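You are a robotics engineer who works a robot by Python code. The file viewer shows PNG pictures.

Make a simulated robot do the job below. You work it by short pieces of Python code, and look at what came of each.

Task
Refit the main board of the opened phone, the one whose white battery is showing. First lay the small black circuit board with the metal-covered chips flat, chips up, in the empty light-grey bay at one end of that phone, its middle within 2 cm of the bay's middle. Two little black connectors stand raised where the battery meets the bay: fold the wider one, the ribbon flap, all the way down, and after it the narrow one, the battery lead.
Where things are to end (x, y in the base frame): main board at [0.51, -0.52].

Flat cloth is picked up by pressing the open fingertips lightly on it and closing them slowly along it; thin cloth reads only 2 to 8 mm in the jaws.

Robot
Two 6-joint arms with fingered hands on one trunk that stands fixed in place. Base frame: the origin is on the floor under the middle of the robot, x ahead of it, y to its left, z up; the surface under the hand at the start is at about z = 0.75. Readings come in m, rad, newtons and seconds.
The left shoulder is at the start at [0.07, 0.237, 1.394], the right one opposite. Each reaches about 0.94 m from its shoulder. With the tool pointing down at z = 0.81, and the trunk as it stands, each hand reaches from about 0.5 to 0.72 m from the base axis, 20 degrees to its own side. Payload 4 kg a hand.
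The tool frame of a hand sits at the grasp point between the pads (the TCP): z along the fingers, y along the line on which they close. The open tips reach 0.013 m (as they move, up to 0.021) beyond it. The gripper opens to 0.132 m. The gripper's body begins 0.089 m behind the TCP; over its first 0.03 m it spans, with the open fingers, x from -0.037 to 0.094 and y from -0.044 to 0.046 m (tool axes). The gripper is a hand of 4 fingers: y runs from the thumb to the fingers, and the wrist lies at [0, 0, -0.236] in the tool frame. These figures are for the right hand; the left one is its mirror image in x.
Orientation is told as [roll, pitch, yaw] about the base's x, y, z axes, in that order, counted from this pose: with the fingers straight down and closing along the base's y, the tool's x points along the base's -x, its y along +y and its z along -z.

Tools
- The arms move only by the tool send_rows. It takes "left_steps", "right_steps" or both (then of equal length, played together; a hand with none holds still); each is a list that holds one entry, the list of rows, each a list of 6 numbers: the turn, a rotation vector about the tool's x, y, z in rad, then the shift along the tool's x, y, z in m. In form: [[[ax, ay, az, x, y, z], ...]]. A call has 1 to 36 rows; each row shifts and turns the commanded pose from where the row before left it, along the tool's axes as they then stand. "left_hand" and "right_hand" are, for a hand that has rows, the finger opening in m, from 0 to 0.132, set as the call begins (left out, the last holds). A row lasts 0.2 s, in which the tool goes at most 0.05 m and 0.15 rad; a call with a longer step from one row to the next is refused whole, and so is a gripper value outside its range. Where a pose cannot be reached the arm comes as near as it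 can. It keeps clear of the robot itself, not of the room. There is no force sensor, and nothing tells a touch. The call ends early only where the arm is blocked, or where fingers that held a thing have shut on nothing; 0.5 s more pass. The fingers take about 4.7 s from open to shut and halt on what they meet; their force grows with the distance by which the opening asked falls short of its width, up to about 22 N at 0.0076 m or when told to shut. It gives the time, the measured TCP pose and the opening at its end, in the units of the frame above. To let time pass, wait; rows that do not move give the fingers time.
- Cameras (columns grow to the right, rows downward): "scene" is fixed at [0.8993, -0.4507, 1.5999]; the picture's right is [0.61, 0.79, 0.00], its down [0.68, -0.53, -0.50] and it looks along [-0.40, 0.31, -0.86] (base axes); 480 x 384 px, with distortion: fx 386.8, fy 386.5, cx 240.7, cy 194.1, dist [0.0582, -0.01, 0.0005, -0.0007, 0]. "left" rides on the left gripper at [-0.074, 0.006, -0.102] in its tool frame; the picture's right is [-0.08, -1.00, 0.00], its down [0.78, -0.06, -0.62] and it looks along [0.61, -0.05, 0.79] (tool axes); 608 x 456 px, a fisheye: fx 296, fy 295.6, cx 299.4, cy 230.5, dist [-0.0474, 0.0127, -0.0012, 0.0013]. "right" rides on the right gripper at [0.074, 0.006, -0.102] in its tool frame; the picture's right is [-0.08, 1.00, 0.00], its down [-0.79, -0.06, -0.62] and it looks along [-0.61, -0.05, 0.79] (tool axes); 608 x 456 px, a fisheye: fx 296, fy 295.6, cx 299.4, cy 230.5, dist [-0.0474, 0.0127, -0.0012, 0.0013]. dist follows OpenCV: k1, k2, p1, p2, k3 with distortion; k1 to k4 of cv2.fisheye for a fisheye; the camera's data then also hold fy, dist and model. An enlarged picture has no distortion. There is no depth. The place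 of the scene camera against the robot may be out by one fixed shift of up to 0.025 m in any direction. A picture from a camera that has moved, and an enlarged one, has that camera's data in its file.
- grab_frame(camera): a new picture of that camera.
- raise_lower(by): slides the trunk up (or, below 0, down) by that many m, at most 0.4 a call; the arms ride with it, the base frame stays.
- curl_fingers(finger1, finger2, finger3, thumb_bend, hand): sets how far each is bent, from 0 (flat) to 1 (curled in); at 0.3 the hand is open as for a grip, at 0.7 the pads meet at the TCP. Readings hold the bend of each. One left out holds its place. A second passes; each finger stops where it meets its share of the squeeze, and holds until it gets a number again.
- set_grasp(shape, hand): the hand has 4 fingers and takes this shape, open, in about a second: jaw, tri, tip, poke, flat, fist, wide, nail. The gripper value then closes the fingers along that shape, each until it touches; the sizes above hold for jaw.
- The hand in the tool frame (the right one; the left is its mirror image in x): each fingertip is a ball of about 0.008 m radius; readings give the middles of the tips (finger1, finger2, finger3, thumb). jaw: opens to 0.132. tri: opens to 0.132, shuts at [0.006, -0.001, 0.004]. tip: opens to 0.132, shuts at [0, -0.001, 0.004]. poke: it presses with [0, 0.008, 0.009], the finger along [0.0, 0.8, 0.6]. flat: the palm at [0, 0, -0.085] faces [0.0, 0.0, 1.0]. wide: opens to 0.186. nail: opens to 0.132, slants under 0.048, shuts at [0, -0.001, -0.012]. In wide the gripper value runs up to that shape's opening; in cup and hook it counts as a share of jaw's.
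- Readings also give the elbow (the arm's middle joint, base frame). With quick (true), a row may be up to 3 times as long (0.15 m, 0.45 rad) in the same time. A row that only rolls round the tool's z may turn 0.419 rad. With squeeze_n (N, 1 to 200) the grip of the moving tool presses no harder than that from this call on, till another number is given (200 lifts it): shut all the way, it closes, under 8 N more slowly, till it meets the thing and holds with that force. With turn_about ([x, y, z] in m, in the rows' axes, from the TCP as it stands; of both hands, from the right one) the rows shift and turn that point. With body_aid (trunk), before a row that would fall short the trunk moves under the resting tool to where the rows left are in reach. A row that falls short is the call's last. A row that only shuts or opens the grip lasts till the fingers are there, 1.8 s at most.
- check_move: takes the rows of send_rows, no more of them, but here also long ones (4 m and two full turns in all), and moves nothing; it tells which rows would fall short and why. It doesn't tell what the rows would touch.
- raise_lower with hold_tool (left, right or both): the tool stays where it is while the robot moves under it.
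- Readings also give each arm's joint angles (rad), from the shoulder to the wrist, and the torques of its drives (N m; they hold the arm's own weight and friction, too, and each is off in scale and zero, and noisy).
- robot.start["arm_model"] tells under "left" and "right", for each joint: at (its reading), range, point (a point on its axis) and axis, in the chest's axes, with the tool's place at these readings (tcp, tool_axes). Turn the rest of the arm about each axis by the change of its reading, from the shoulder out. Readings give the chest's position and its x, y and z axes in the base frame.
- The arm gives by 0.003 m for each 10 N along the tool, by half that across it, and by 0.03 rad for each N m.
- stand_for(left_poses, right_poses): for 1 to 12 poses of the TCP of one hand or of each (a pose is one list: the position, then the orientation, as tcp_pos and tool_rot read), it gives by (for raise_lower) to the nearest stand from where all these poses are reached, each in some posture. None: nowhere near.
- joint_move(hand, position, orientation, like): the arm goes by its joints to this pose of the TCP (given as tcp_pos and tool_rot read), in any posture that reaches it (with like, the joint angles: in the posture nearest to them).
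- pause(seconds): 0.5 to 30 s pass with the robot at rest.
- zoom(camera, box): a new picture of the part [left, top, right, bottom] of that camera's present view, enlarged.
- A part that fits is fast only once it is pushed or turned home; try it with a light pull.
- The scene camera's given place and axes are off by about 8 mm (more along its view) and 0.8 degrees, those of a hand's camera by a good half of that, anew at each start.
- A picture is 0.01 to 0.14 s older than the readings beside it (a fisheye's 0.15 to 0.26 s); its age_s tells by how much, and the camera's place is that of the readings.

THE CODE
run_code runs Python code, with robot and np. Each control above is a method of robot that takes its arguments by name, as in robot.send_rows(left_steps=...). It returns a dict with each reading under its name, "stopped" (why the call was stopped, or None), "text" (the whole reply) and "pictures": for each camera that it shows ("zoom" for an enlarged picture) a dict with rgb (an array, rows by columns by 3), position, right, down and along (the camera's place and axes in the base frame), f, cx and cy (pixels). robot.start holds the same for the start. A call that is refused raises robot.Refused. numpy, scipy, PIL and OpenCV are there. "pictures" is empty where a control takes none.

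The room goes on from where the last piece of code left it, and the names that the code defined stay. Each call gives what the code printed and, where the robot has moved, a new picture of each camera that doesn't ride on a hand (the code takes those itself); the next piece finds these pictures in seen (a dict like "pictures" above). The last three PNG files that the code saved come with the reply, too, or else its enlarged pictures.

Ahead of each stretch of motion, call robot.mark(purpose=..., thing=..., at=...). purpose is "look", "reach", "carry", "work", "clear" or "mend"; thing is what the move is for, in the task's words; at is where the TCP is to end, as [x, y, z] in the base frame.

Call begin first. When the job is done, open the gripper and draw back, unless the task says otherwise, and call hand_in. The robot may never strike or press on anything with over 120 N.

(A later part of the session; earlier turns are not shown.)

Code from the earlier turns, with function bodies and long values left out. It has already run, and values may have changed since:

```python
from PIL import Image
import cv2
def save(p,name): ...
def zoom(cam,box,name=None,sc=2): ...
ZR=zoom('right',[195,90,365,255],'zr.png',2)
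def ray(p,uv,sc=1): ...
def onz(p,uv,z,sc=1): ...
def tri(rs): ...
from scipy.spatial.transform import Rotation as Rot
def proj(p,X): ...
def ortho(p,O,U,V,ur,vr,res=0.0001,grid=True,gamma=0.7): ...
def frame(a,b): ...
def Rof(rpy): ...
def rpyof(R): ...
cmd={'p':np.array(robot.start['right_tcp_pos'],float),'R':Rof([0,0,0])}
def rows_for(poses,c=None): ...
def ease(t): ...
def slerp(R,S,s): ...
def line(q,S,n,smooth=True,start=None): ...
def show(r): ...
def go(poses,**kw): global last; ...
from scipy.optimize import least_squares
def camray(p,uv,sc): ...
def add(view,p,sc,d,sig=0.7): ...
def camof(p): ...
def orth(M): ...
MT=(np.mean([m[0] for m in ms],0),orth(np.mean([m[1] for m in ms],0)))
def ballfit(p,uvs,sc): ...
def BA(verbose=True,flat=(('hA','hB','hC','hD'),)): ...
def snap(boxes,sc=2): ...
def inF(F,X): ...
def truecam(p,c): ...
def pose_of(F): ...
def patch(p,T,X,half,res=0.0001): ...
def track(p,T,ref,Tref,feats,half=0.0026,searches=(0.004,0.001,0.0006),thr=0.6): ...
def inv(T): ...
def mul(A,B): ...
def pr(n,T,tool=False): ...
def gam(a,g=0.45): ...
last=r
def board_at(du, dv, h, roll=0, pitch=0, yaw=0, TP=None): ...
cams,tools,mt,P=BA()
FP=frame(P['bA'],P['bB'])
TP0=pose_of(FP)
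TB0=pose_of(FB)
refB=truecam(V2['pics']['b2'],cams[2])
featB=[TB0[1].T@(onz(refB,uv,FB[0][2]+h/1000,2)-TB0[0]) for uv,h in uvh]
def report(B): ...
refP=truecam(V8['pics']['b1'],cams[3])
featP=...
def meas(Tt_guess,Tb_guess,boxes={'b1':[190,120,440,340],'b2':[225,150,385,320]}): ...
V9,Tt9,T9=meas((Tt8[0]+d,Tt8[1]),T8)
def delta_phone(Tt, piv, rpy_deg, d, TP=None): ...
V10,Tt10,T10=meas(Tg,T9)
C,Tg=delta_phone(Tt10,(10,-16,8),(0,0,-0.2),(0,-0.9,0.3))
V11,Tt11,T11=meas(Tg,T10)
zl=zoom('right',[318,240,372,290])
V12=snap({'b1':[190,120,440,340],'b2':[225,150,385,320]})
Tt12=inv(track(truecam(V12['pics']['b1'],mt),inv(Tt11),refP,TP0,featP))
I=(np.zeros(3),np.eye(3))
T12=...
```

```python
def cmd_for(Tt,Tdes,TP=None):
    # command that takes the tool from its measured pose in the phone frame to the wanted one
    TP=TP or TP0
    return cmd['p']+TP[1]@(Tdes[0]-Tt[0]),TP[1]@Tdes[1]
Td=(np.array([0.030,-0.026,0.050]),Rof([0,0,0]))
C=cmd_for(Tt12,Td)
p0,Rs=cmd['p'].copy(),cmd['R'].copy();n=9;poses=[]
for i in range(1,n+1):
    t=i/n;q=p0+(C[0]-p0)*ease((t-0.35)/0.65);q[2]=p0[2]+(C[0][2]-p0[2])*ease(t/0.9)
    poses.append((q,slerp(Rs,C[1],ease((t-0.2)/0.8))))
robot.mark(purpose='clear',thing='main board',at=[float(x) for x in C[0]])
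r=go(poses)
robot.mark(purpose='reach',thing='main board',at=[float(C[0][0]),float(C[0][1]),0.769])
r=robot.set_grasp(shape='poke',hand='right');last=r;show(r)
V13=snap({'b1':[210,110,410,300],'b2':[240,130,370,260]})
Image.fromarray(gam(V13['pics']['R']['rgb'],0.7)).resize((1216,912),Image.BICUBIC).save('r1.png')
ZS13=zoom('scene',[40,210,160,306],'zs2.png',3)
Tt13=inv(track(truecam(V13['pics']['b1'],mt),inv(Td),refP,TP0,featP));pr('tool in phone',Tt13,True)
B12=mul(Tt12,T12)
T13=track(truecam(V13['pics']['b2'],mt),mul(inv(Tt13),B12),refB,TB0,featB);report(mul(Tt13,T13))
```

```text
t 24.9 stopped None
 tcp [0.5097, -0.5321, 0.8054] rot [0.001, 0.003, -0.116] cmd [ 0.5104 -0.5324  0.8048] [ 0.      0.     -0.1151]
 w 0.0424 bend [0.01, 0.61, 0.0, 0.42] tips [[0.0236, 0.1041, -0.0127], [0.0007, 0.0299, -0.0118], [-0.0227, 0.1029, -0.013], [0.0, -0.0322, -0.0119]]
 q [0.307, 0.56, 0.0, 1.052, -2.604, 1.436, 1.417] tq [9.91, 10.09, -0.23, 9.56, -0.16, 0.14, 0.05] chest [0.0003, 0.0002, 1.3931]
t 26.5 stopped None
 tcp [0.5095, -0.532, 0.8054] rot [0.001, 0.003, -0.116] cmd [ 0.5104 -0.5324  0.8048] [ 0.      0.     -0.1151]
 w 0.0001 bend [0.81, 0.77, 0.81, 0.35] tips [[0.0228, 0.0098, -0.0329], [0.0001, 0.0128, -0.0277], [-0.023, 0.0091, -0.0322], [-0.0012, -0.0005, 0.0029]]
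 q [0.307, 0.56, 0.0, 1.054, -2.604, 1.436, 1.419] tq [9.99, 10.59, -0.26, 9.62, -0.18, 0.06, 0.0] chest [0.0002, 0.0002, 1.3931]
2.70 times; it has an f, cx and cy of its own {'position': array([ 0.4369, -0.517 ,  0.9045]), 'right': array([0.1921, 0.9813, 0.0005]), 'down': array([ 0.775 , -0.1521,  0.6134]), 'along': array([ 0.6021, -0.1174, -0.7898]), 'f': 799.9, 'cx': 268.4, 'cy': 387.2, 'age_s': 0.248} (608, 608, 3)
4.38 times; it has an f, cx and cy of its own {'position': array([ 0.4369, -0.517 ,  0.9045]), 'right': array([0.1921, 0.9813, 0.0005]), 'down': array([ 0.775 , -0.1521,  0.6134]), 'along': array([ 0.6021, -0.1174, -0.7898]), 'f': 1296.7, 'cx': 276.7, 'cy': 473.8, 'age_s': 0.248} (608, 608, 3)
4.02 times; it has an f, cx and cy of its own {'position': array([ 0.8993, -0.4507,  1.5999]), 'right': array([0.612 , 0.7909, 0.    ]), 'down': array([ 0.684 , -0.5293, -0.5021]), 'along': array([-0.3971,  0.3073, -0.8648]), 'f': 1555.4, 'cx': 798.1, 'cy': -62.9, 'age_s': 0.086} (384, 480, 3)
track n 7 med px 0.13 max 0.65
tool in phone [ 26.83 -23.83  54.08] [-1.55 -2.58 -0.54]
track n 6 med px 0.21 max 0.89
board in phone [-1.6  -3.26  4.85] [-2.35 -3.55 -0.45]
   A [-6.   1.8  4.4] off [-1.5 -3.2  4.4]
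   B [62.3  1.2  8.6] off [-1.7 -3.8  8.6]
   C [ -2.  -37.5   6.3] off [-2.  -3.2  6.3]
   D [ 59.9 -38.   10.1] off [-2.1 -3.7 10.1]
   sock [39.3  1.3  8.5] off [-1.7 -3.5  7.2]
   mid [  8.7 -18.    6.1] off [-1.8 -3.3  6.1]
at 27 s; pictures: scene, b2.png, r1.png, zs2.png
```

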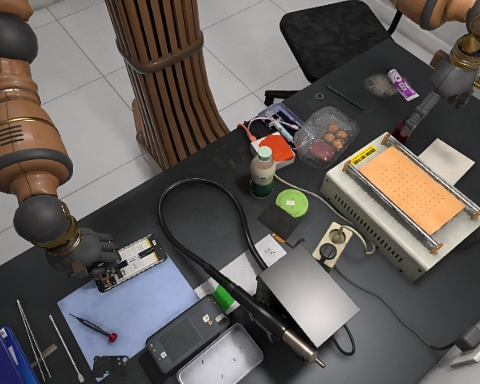

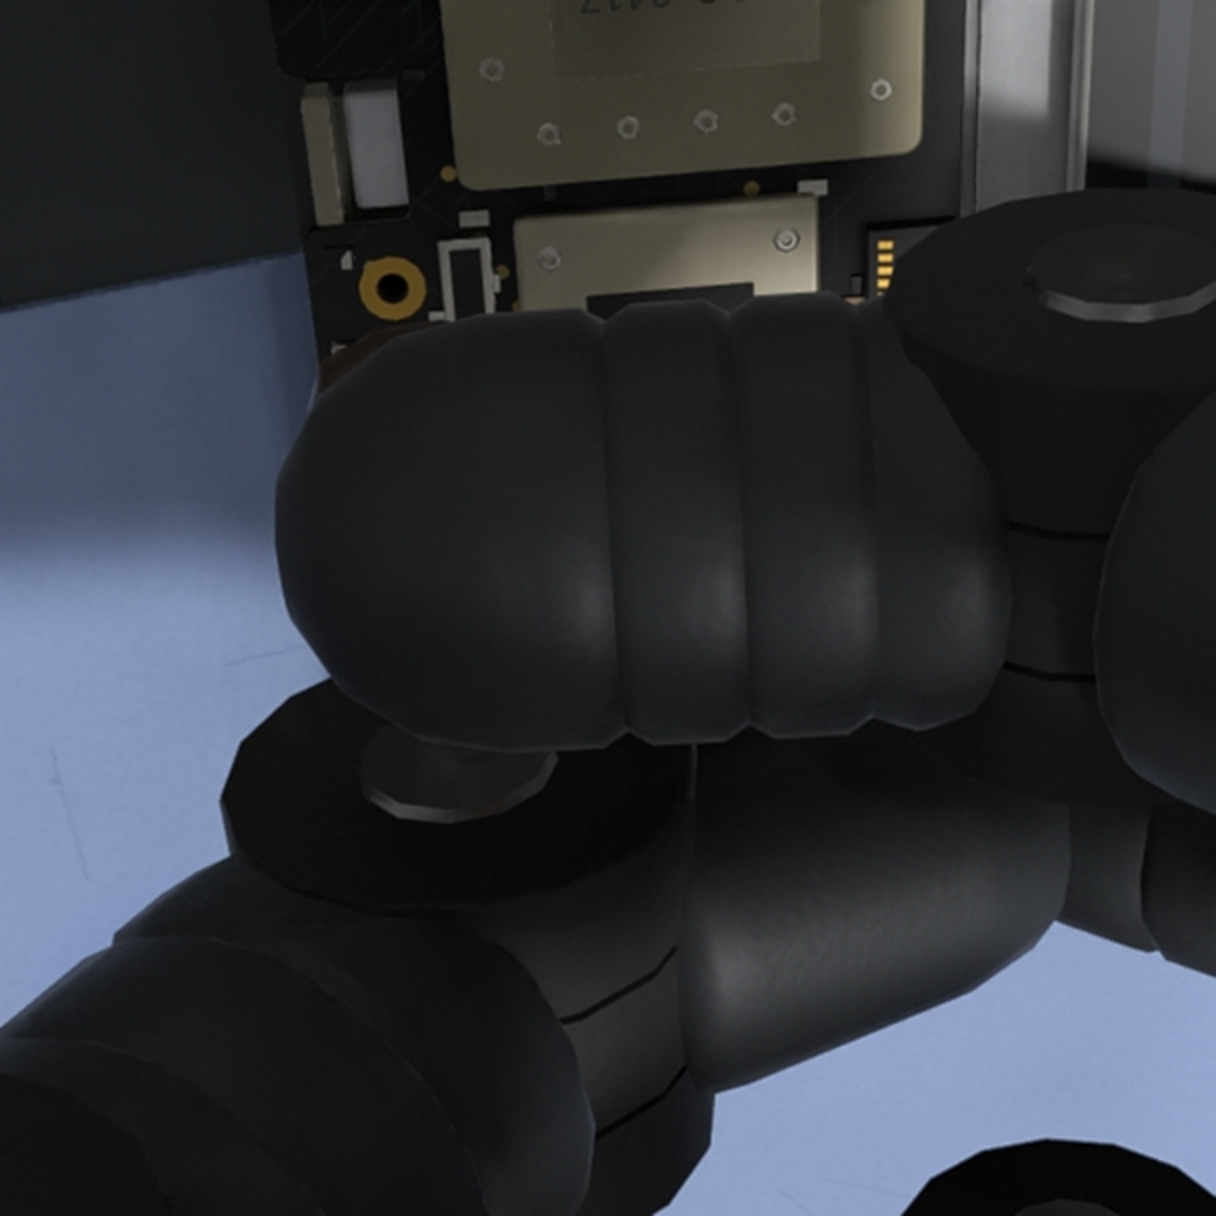

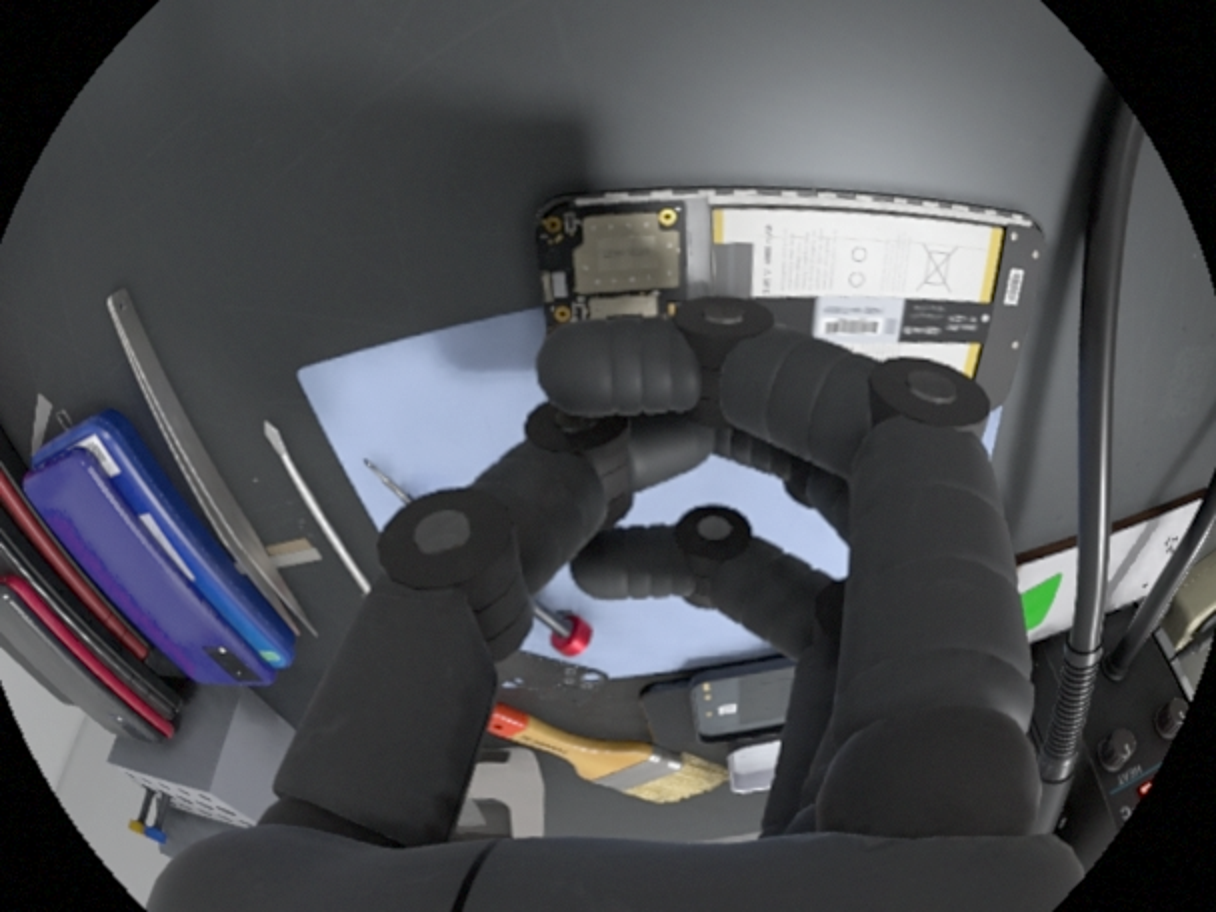

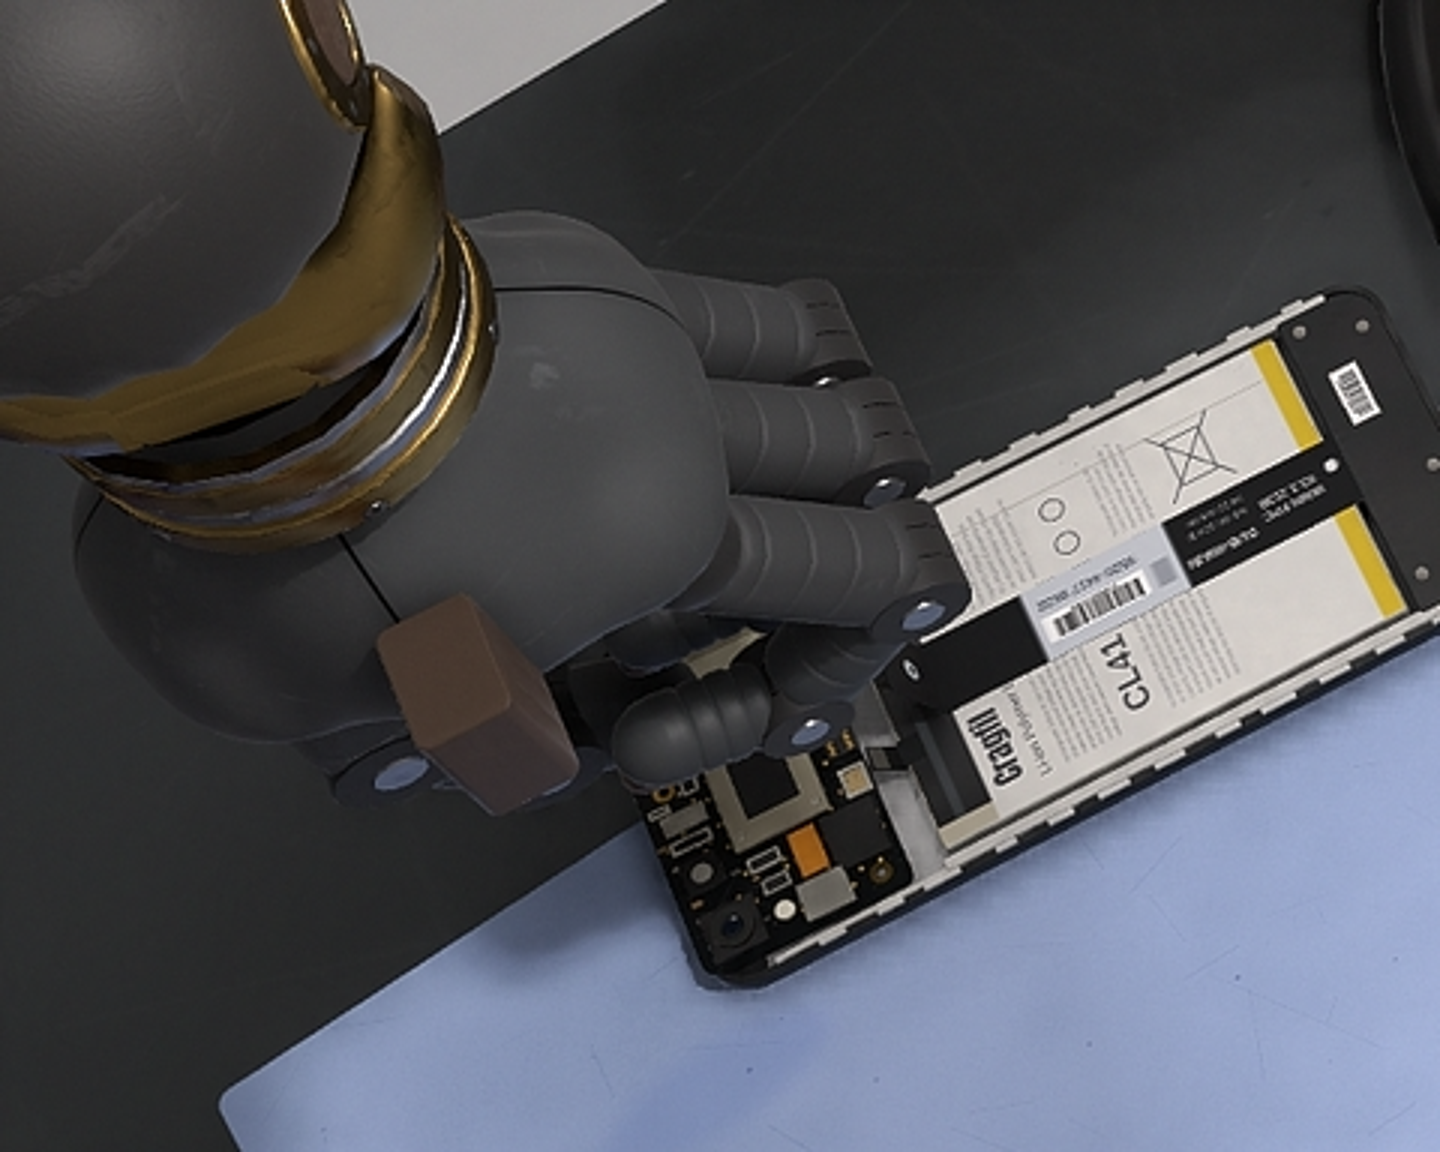

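```python
def match(p,T,ref,Tref,feats,half,se,thr=0.6):
    Xs=[];qs=[]
    for X in feats:
        q=proj(p,T[0]+T[1]@X)[0]
        if min(q)<8 or q[0]>p['rgb'].shape[1]-8 or q[1]>p['rgb'].shape[0]-8: continue
        a=patch(ref,Tref,X,half);b=patch(p,T,X,half+se)
        m=cv2.matchTemplate(b,a,cv2.TM_CCOEFF_NORMED);_,mx,_,(i,j)=cv2.minMaxLoc(m)
        if mx<thr or min(i,j)==0 or max(i,j)==m.shape[0]-1: continue
        di=0.5*(m[j,i-1]-m[j,i+1])/(m[j,i-1]-2*m[j,i]+m[j,i+1]);dj=0.5*(m[j-1,i]-m[j+1,i])/(m[j-1,i]-2*m[j,i]+m[j+1,i])
        c=(m.shape[0]-1)/2;Xs.append(X);qs.append(proj(p,T[0]+T[1]@(X+np.array([i+di-c,j+dj-c,0])*0.0001))[0])
    return np.array(Xs).reshape(-1,3),np.array(qs).reshape(-1,2)
def track2(ps,T,models,srot=None,spos=None,searches=(0.004,0.001,0.0006),half=0.0026,thr=0.7):
    T0=T
    for se in searches:
        M=[(p,)+match(p,T,*m,half,se,thr) for p in ps for m in models];M=[m for m in M if len(m[1])]
        def f(x):
            R=Rot.from_rotvec(x[3:]).as_matrix()@T0[1]
            r=[((proj(p,T0[0]+x[:3]+Xs@R.T)-qs)/0.3).ravel() for p,Xs,qs in M]
            if srot is not None: r+=[x[3:]/srot/3]*9
            if spos is not None: r+=[x[:3]/spos/3]*9
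            return np.concatenate(r)
        x0=np.r_[T[0]-T0[0],Rot.from_matrix(T[1]@T0[1].T).as_rotvec()]
        S=least_squares(f,x0,loss='soft_l1',f_scale=1.0,x_scale=[.001]*3+[.02]*3)
        T=(T0[0]+S.x[:3],Rot.from_rotvec(S.x[3:]).as_matrix()@T0[1])
    print('track n',[len(m[1]) for m in M],'med',np.median(np.abs(S.fun[:2*sum(len(m[1]) for m in M)])*0.3).round(2))
    return T
refP2=truecam(ZR,cams[0])
featP2=[TP0[1].T@(onz(refP2,uv,FP[0][2]+0.0039,2)-TP0[0]) for uv in [(691,881),(690,917),(843,897),(825,878),(865,880),(655,985),(725,985),(735,960),(660,960),(825,993),(905,988),(959,974),(1010,842),(1020,920),(545,1050),(685,1050),(537,880)]]
MP=[(refP,TP0,featP),(refP2,TP0,featP2)];MB=[(refB,TB0,featB)]
import io,contextlib
def quiet(f,*a,**k):
    with contextlib.redirect_stdout(io.StringIO()): return f(*a,**k)
NAIL=np.array([0,0.0047,0.0137])
state={'TP':TP0,'B':B12}
def boxaround(p,Xs,m=6):
    q=proj(p,Xs);return [int(max(0,q[:,0].min()-m)),int(max(0,q[:,1].min()-m)),int(min(p['rgb'].shape[1],q[:,0].max()+m)),int(min(p['rgb'].shape[0],q[:,1].max()+m))]
def look():
    Rp=robot.grab_frame(camera='right')['pictures']['right']
    o,C=camof(Rp);R=orth(C)@MT[1].T;Tw=(o-R@MT[0],R)
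    zs=quiet(zoom,'scene',[86,228,170,296]);zs2=quiet(zoom,'scene',[88,250,142,294],'zs2.png',3)
    TP=track2([truecam(zs,cams['s'])],state['TP'],MP,srot=np.array([1e-4,1e-4,1]),spos=np.array([1,1,1e-5]));state['TP']=TP;pr('phone moved',mul(inv(TP0),TP))
    W=lambda L:TP[0]+np.array(L)/1000@TP[1].T
    a=quiet(zoom,'right',boxaround(Rp,W([[-8,-10,4],[-8,90,4],[60,-10,4],[60,90,4]])),'b1.png',2)
    b=quiet(zoom,'right',boxaround(Rp,W([[-8,-40,4],[-8,25,4],[66,-40,4],[66,25,4]])),'b2.png',2)
    Tt=inv(track2([truecam(a,mt),truecam(b,mt)],mul(inv(Tw),TP),MP,srot=0.002));pr('tool in phone',Tt,True);pr('  by readings',mul(inv(TP),Tw),True);pr('  by command',mul(inv(TP),(cmd['p'],cmd['R'])),True)
    B=track2([truecam(b,mul(Tt,mt)),truecam(zs2,mul(inv(TP),cams['s']))],state['B'],MB);state['B']=B;report(B)
    print('nail',((Tt[0]+Tt[1]@NAIL)*1000).round(1))
    return dict(Tt=Tt,B=B,TP=TP,R=Rp,a=a,b=b,zs=zs,zs2=zs2)
L13=look()
# knuckle of the curled fingers in the tool frame
Tw=mul(L13['TP'],L13['Tt'])
x=inv(Tw);o,d=ray(truecam(ZS13,mul(x,cams['s'])),(812,730),3);print('finger3 knuckle',o+d*(-0.031-o[0])/d[0])
o,d=ray(truecam(V13['pics']['b2'],mt),(458,765),2);print('thumb knuckle',o+d*(0.0105-o[0])/d[0])
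```

```text
track n [8, 16] med 0.2
phone moved [0.31 0.51 0.  ] [ 0.   -0.    0.14]
track n [10, 13, 5, 1] med 0.26
tool in phone [ 29.96 -24.4   50.9 ] [-0.38  0.26 -0.12]
  by readings [ 27.74 -23.74  49.99] [-0.    0.1  -0.12]
  by command [ 29.18 -25.77  52.13] [-0.    0.   -0.14]
track n [8, 3] med 0.82
board in phone [-0.3  -2.99  1.87] [-2.09  0.37 -0.48]
   A [-4.8  2.   1.7] off [-0.3 -3.   1.7]
   B [63.7  1.5  1.3] off [-0.3 -3.5  1.3]
   C [ -0.6 -37.3   3.1] off [-0.6 -3.   3.1]
   D [ 61.4 -37.8   2.7] off [-0.6 -3.5  2.7]
   sock [40.7  1.5  2.7] off [-0.3 -3.3  1.4]
   mid [ 10.1 -17.8   2.3] off [-0.4 -3.1  2.3]
nail [ 29.9 -19.8  37.2]
finger3 knuckle [-0.031   0.0286 -0.0242]
thumb knuckle [ 0.0105 -0.0019 -0.0133]
at 27 s; pictures: zs2.png, b1.png, b2.png
```

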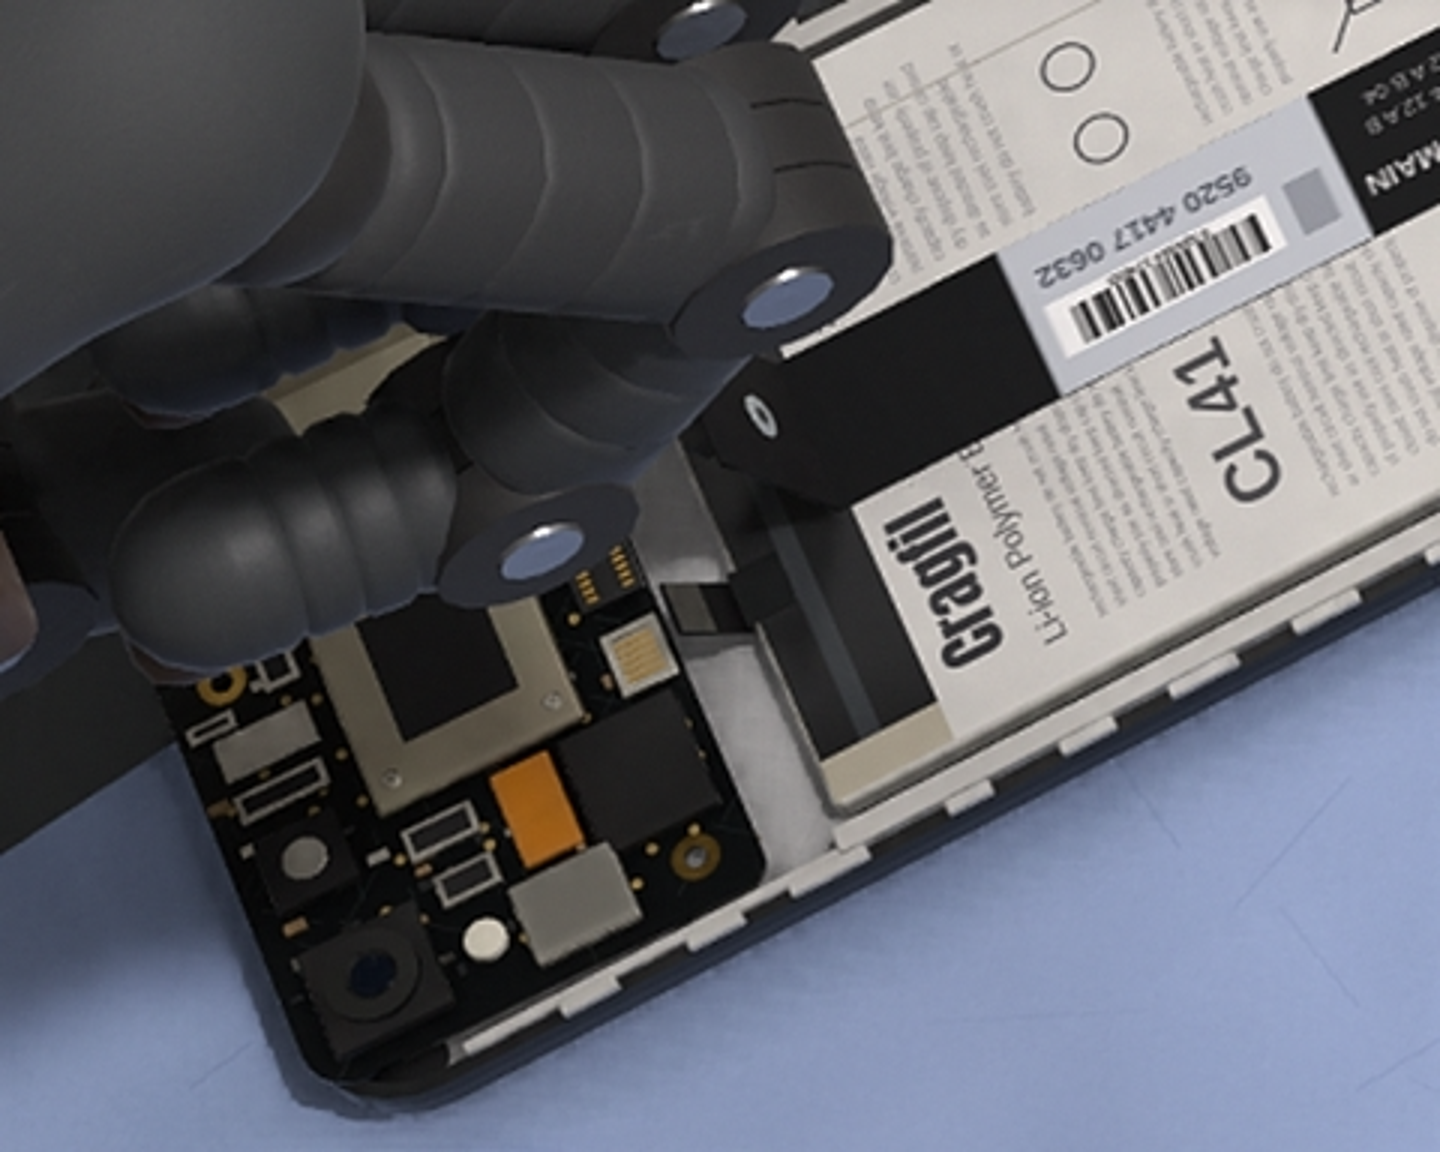

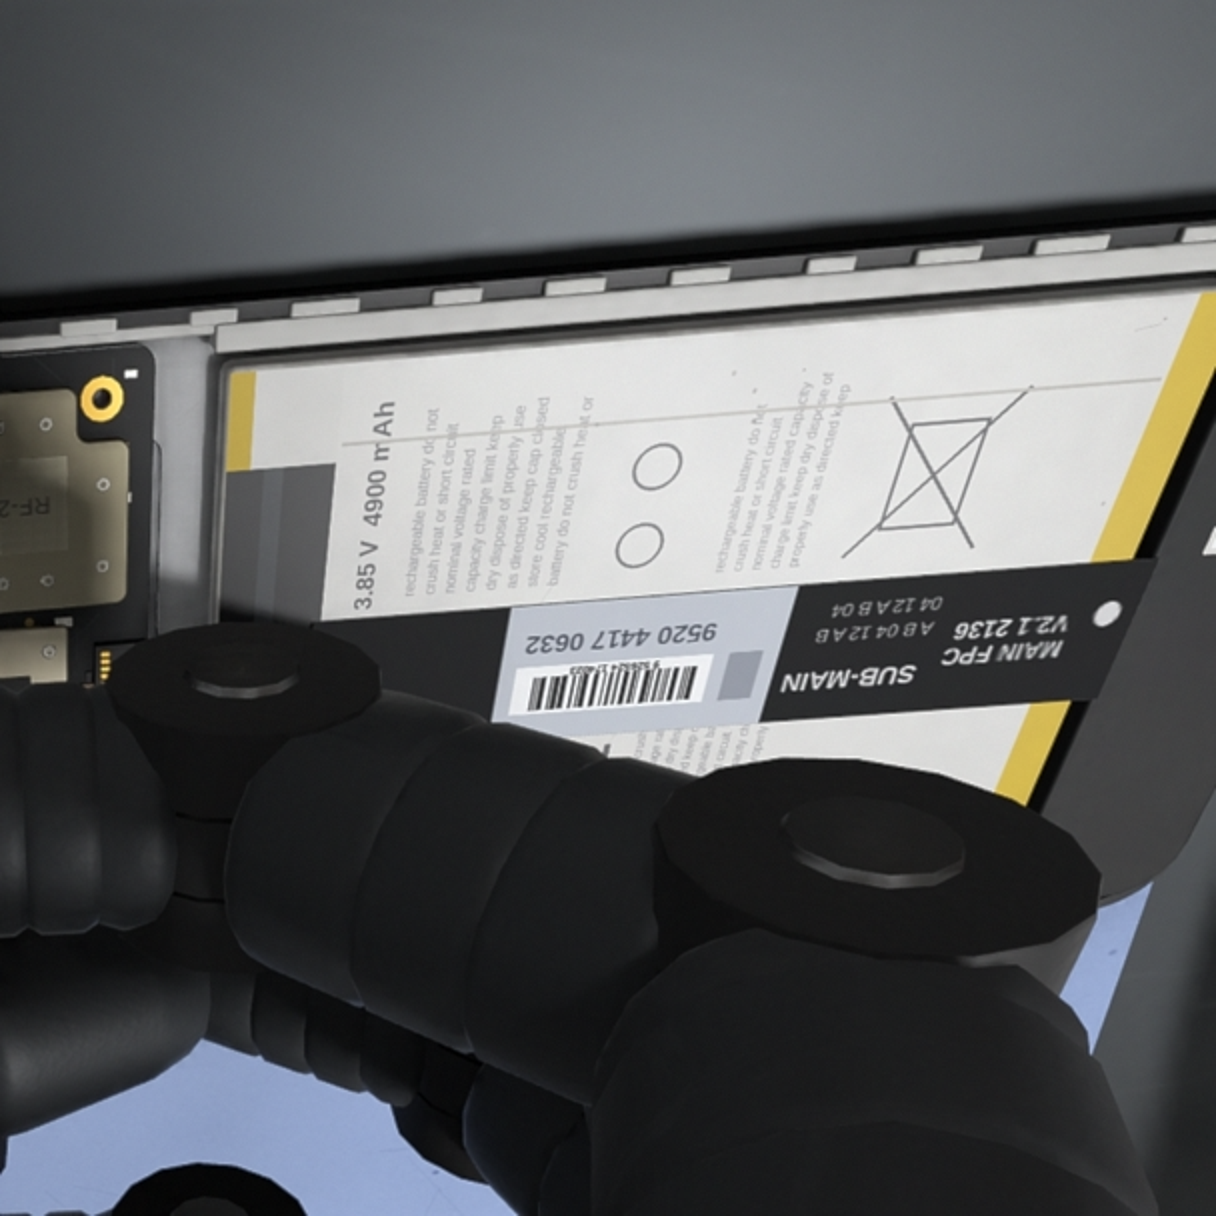

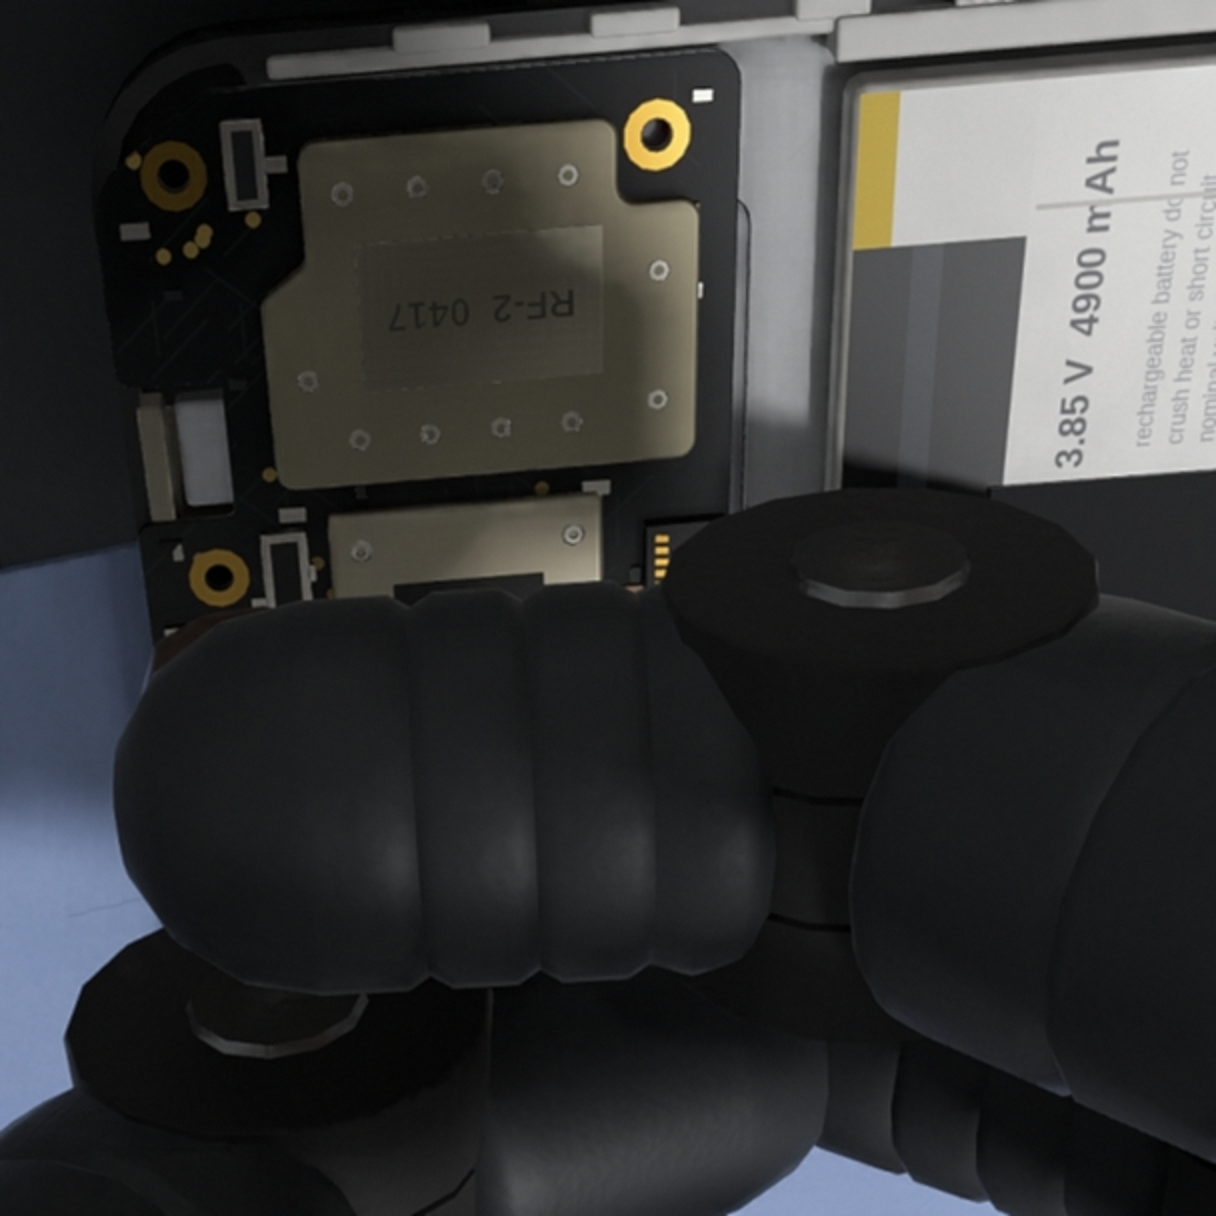

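```python
g=robot.grab_frame(camera='right');print(g.keys());print(g['text'])
c=robot.check_move(right_steps=[[[0,0,0,0,0,0]]]);print(c['text'])
Image.fromarray(gam(g['pictures']['right']['rgb'],0.6)).resize((1216,912),Image.BICUBIC).save('r1.png')
zt=zoom('right',[230,170,390,300]);Image.fromarray(gam(zt['rgb'],0.5)).resize((1216,1216),Image.BICUBIC).save('zl.png')
for t in last['right_fingertips']+[[0,0.008,0.009],[0,0,0]]: print(t,proj(truecam(zt,mt),np.array(t))*2)
```

```text
dict_keys(['stopped', 'text', 'taken', 'pictures'])
taken
every row is in reach
right fingertips at the last pose, as now bent (base frame): [[0.488, -0.519, 0.836], [0.511, -0.519, 0.831], [0.533, -0.525, 0.836], [0.509, -0.532, 0.802]]
3.61 times; it has an f, cx and cy of its own {'position': array([ 0.4369, -0.517 ,  0.9045]), 'right': array([0.1921, 0.9813, 0.0005]), 'down': array([ 0.775 , -0.1521,  0.6134]), 'along': array([ 0.6021, -0.1174, -0.7898]), 'f': 1067.2, 'cx': 261.2, 'cy': 285.9, 'age_s': 0.248} (608, 608, 3)
[0.0228, 0.0098, -0.0329] [[704.8425 420.3008]]
[0.0001, 0.0128, -0.0277] [[772.83   756.3653]]
[-0.023, 0.0091, -0.0322] [[ 712.3867 1147.0765]]
[-0.0012, -0.0005, 0.0029] [[492.6406 429.3845]]
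[0, 0.008, 0.009] [[631.5466 346.1939]]
[0, 0, 0] [[499.4396 440.0476]]
at 27 s; pictures: scene, r1.png, zl.png
```

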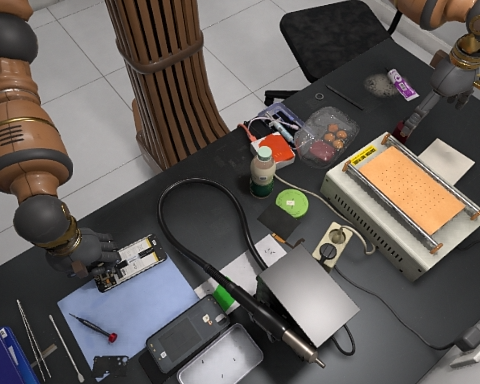

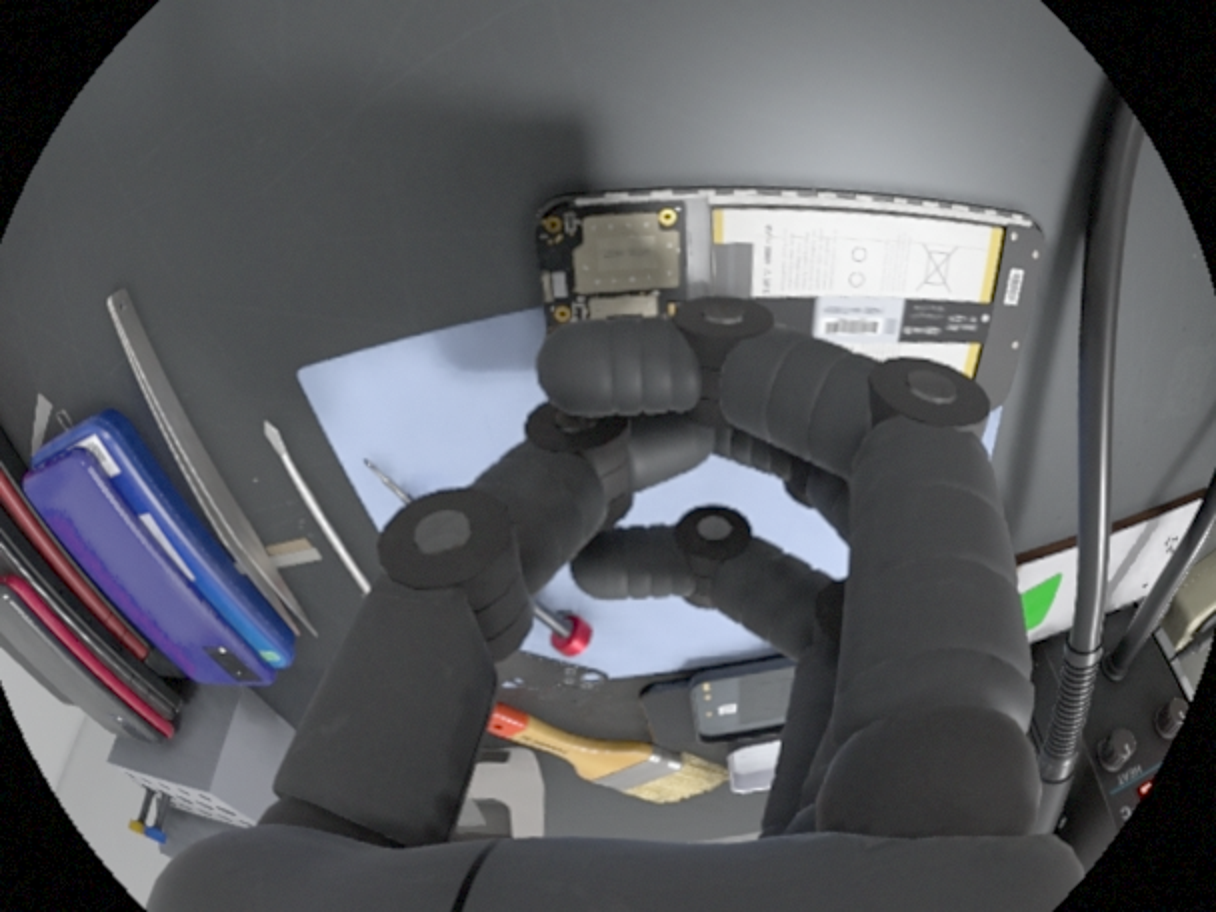

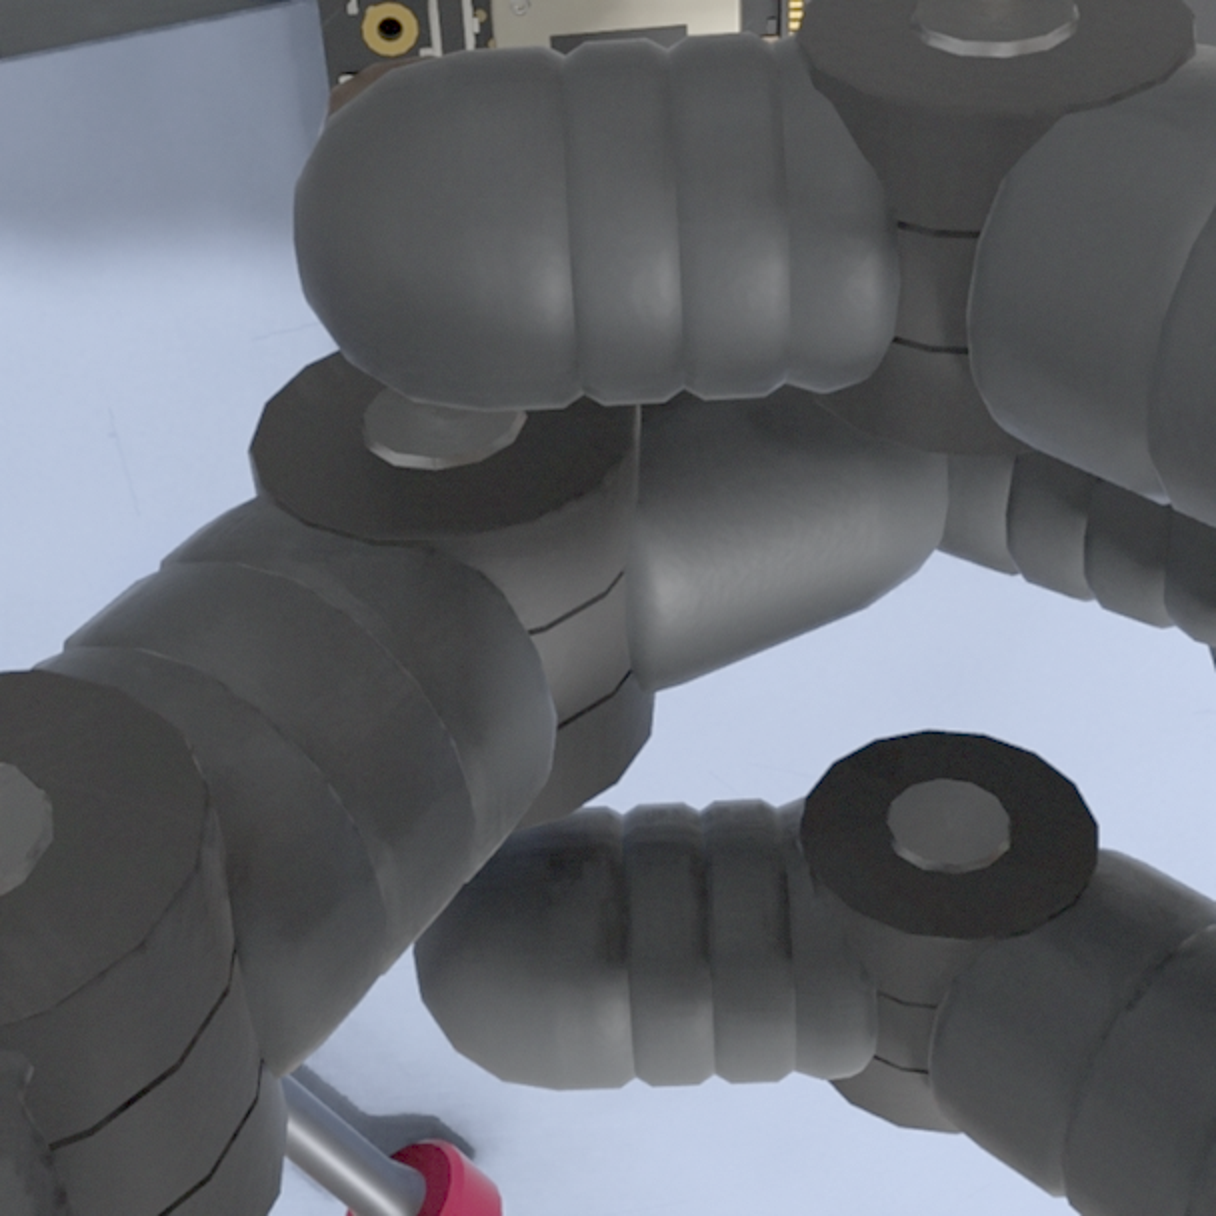

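```python
zs=zoom('scene',[55,225,135,289])
sc_t=truecam(zs,mul(inv(Tw),cams['s']));h_t=truecam(zt,mt)
im=np.array(Image.fromarray(gam(zs['rgb'],0.5)).resize((1440,1152),Image.BICUBIC))
for t in last['right_fingertips']:
    q=(proj(sc_t,np.array(t))[0]+0.5)*3;rr=0.008*sc_t['f']*3/np.linalg.norm(sc_t['position'])
    cv2.circle(im,(int(q[0]),int(q[1])),int(rr),(255,0,0),1)
Image.fromarray(im).save('zs2.png')
def onx(p,uv,x,sc):
    o,d=ray(p,uv,sc);return (o+d*(x-o[0])/d[0])*1000
print('f3 hub',onx(h_t,(948,825),-0.0145,2),'f3 ball',onx(h_t,(560,945),-0.023,2),'f1 hub',onx(h_t,(995,15),0.0315,2),'f1 ball',onx(h_t,(475,230),0.023,2))
print('thumb hub',onx(h_t,(443,420),0.0105,2),'ball',onx(h_t,(790,470),0,2))
print('scene f3 ball',onx(truecam(ZS13,mul(inv(Tw),cams['s'])),(660,738),-0.023,3))
print(mt, V13['pics']['R']['position'], g['pictures']['right']['position'])
```

```text
6.02 times; it has an f, cx and cy of its own {'position': array([ 0.8993, -0.4507,  1.5999]), 'right': array([0.612 , 0.7909, 0.    ]), 'down': array([ 0.684 , -0.5293, -0.5021]), 'along': array([-0.3971,  0.3073, -0.8648]), 'f': 2329.0, 'cx': 1106.8, 'cy': -183.4, 'age_s': 0.086} (384, 480, 3)
f3 hub [-14.5     23.0903 -18.4267] f3 ball [-23.       1.5001 -17.7005] f1 hub [ 31.5     23.0901 -17.6183] f1 ball [ 23.       0.8295 -17.0264]
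thumb hub [ 10.5     -1.9347 -13.1961] ball [ 0.     16.0292 -4.8058]
scene f3 ball [-23.       6.9653 -31.649 ]
(array([ 0.069 ,  0.0058, -0.1007]), array([[-0.0775, -0.7847, -0.615 ],
       [ 0.9969, -0.0665, -0.0409],
       [-0.0088, -0.6163,  0.7875]])) [ 0.4369 -0.517   0.9045] [ 0.4369 -0.517   0.9045]
at 27 s; pictures: zs2.png
```

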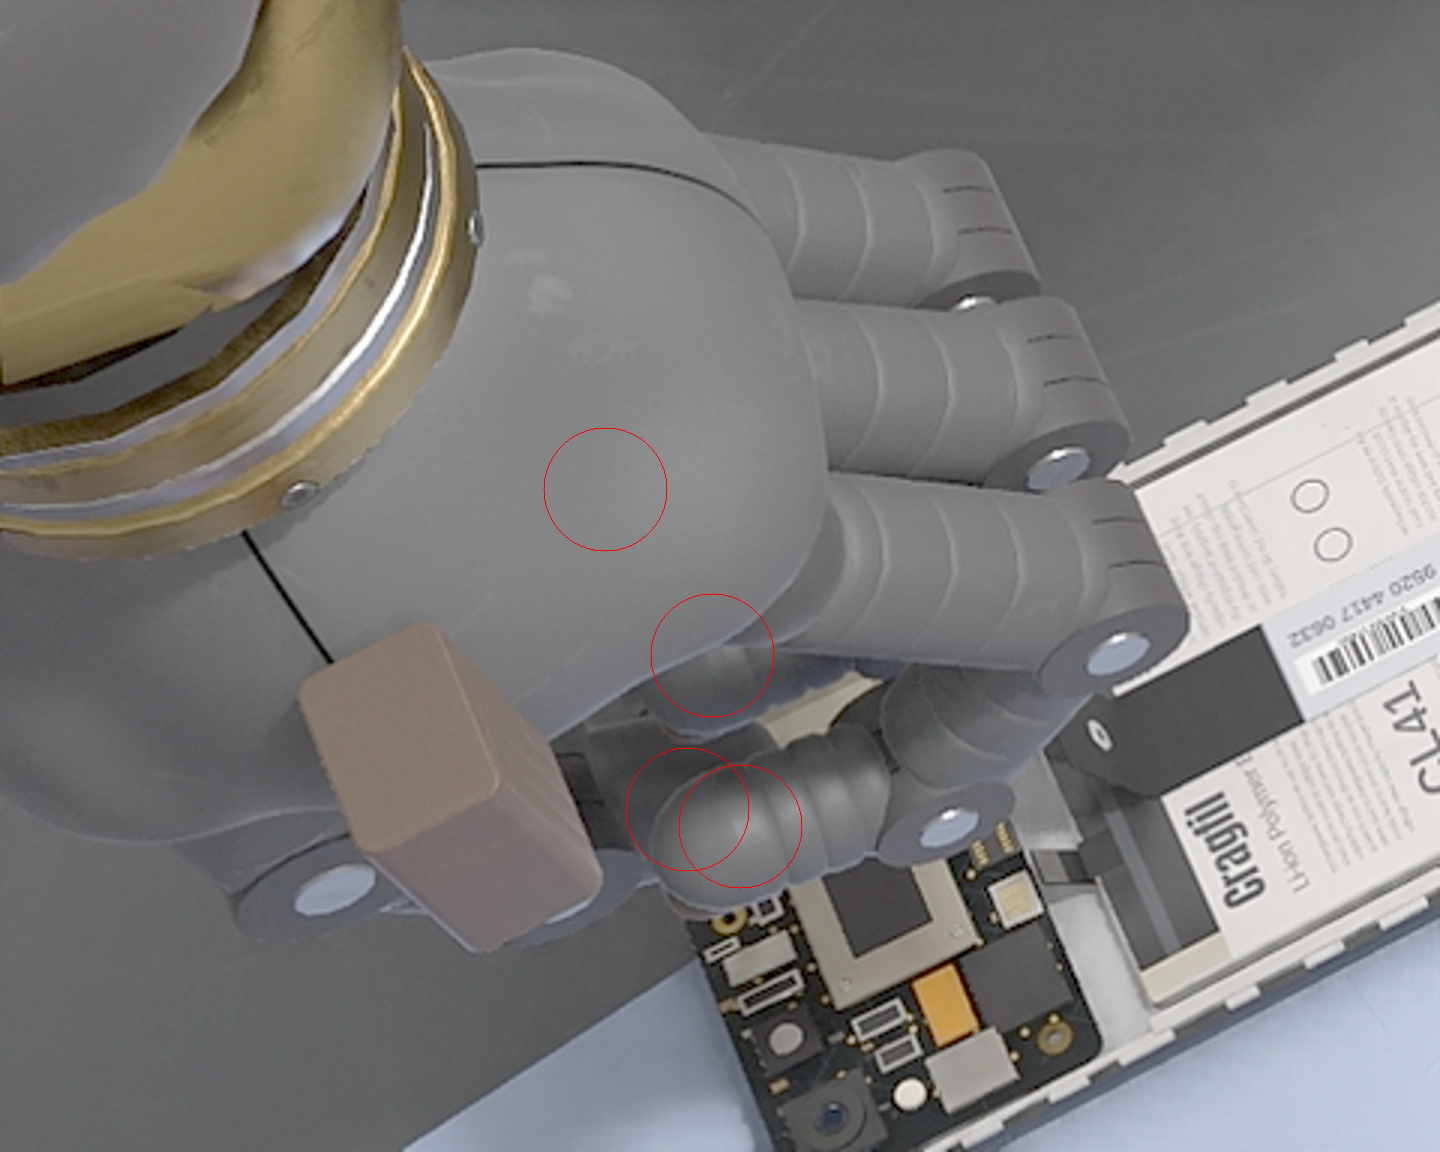

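```python
NAIL=np.array([0,0.0047,0.0132])
OFF=np.array([0.3,0.7,-1.0])/1000   # measured minus commanded, phone axes
def nail_pose(L,rpy=(0,0,0)):
    R=Rof(np.radians(rpy));TP=state['TP']
    return mul(TP,(np.array(L)/1000-R@NAIL-OFF,R))
C=nail_pose((31,-26.5,2.6))
robot.mark(purpose='reach',thing='main board',at=[float(x) for x in C[0]])
p0=cmd['p'].copy();n=9;poses=[]
for i in range(1,n+1):
    t=i/n;q=p0+(C[0]-p0)*ease(t/0.6);q[2]=p0[2]+(C[0][2]-p0[2])*ease(t**0.85);poses.append((q,slerp(cmd['R'],C[1],ease(t/0.6))))
r=go(poses)
L14=look()
Image.fromarray(gam(L14['R']['rgb'],0.6)).resize((1216,912),Image.BICUBIC).save('r1.png');Image.open('zs2.png').save('zs3.png')
```

```text
t 28.8 stopped None
 tcp [0.5094, -0.5374, 0.7713] rot [0.0, 0.001, -0.116] cmd [ 0.5112 -0.5387  0.7694] [ 0.     -0.     -0.1127]
 w 0.0001 bend [0.81, 0.8, 0.81, 0.34] tips [[0.0226, 0.0111, -0.0335], [0.0004, 0.0108, -0.0319], [-0.0227, 0.0108, -0.0335], [0.0004, 0.0022, 0.0027]]
 q [0.361, 0.529, 0.0, 0.885, -2.634, 1.333, 1.351] tq [8.8, 8.65, -0.27, 7.83, 0.01, 0.09, 0.07] chest [-0.0004, 0.0007, 1.3931]
track n [9, 16] med 0.2
phone moved [0.72 0.93 0.  ] [ 0.   -0.    0.13]
track n [9, 9, 4, 1] med 0.23
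tool in phone [ 30.87 -32.47  18.03] [-0.37  0.21 -0.11]
  by readings [ 28.75 -31.65  19.32] [ 0.02  0.07 -0.08]
  by command [ 30.29 -32.32  16.8 ] [-0.  0.  0.]
track n [7] med 0.39
board in phone [-0.21 -2.17  2.53] [-2.61  2.97 -0.83]
   A [-4.6  2.9  2.5] off [-0.1 -2.1  2.5]
   B [63.8  1.9 -1. ] off [-0.2 -3.1 -1. ]
   C [ -0.6 -36.4   4.1] off [-0.6 -2.1  4.1]
   D [ 61.3 -37.3   0.9] off [-0.7 -3.   0.9]
   sock [40.9  2.1  1.5] off [-0.1 -2.7  0.2]
   mid [ 10.1 -17.    2.7] off [-0.4 -2.3  2.7]
nail [ 30.8 -27.9   4.8]
at 29 s; pictures: scene, b2.png, r1.png, zs3.png
```

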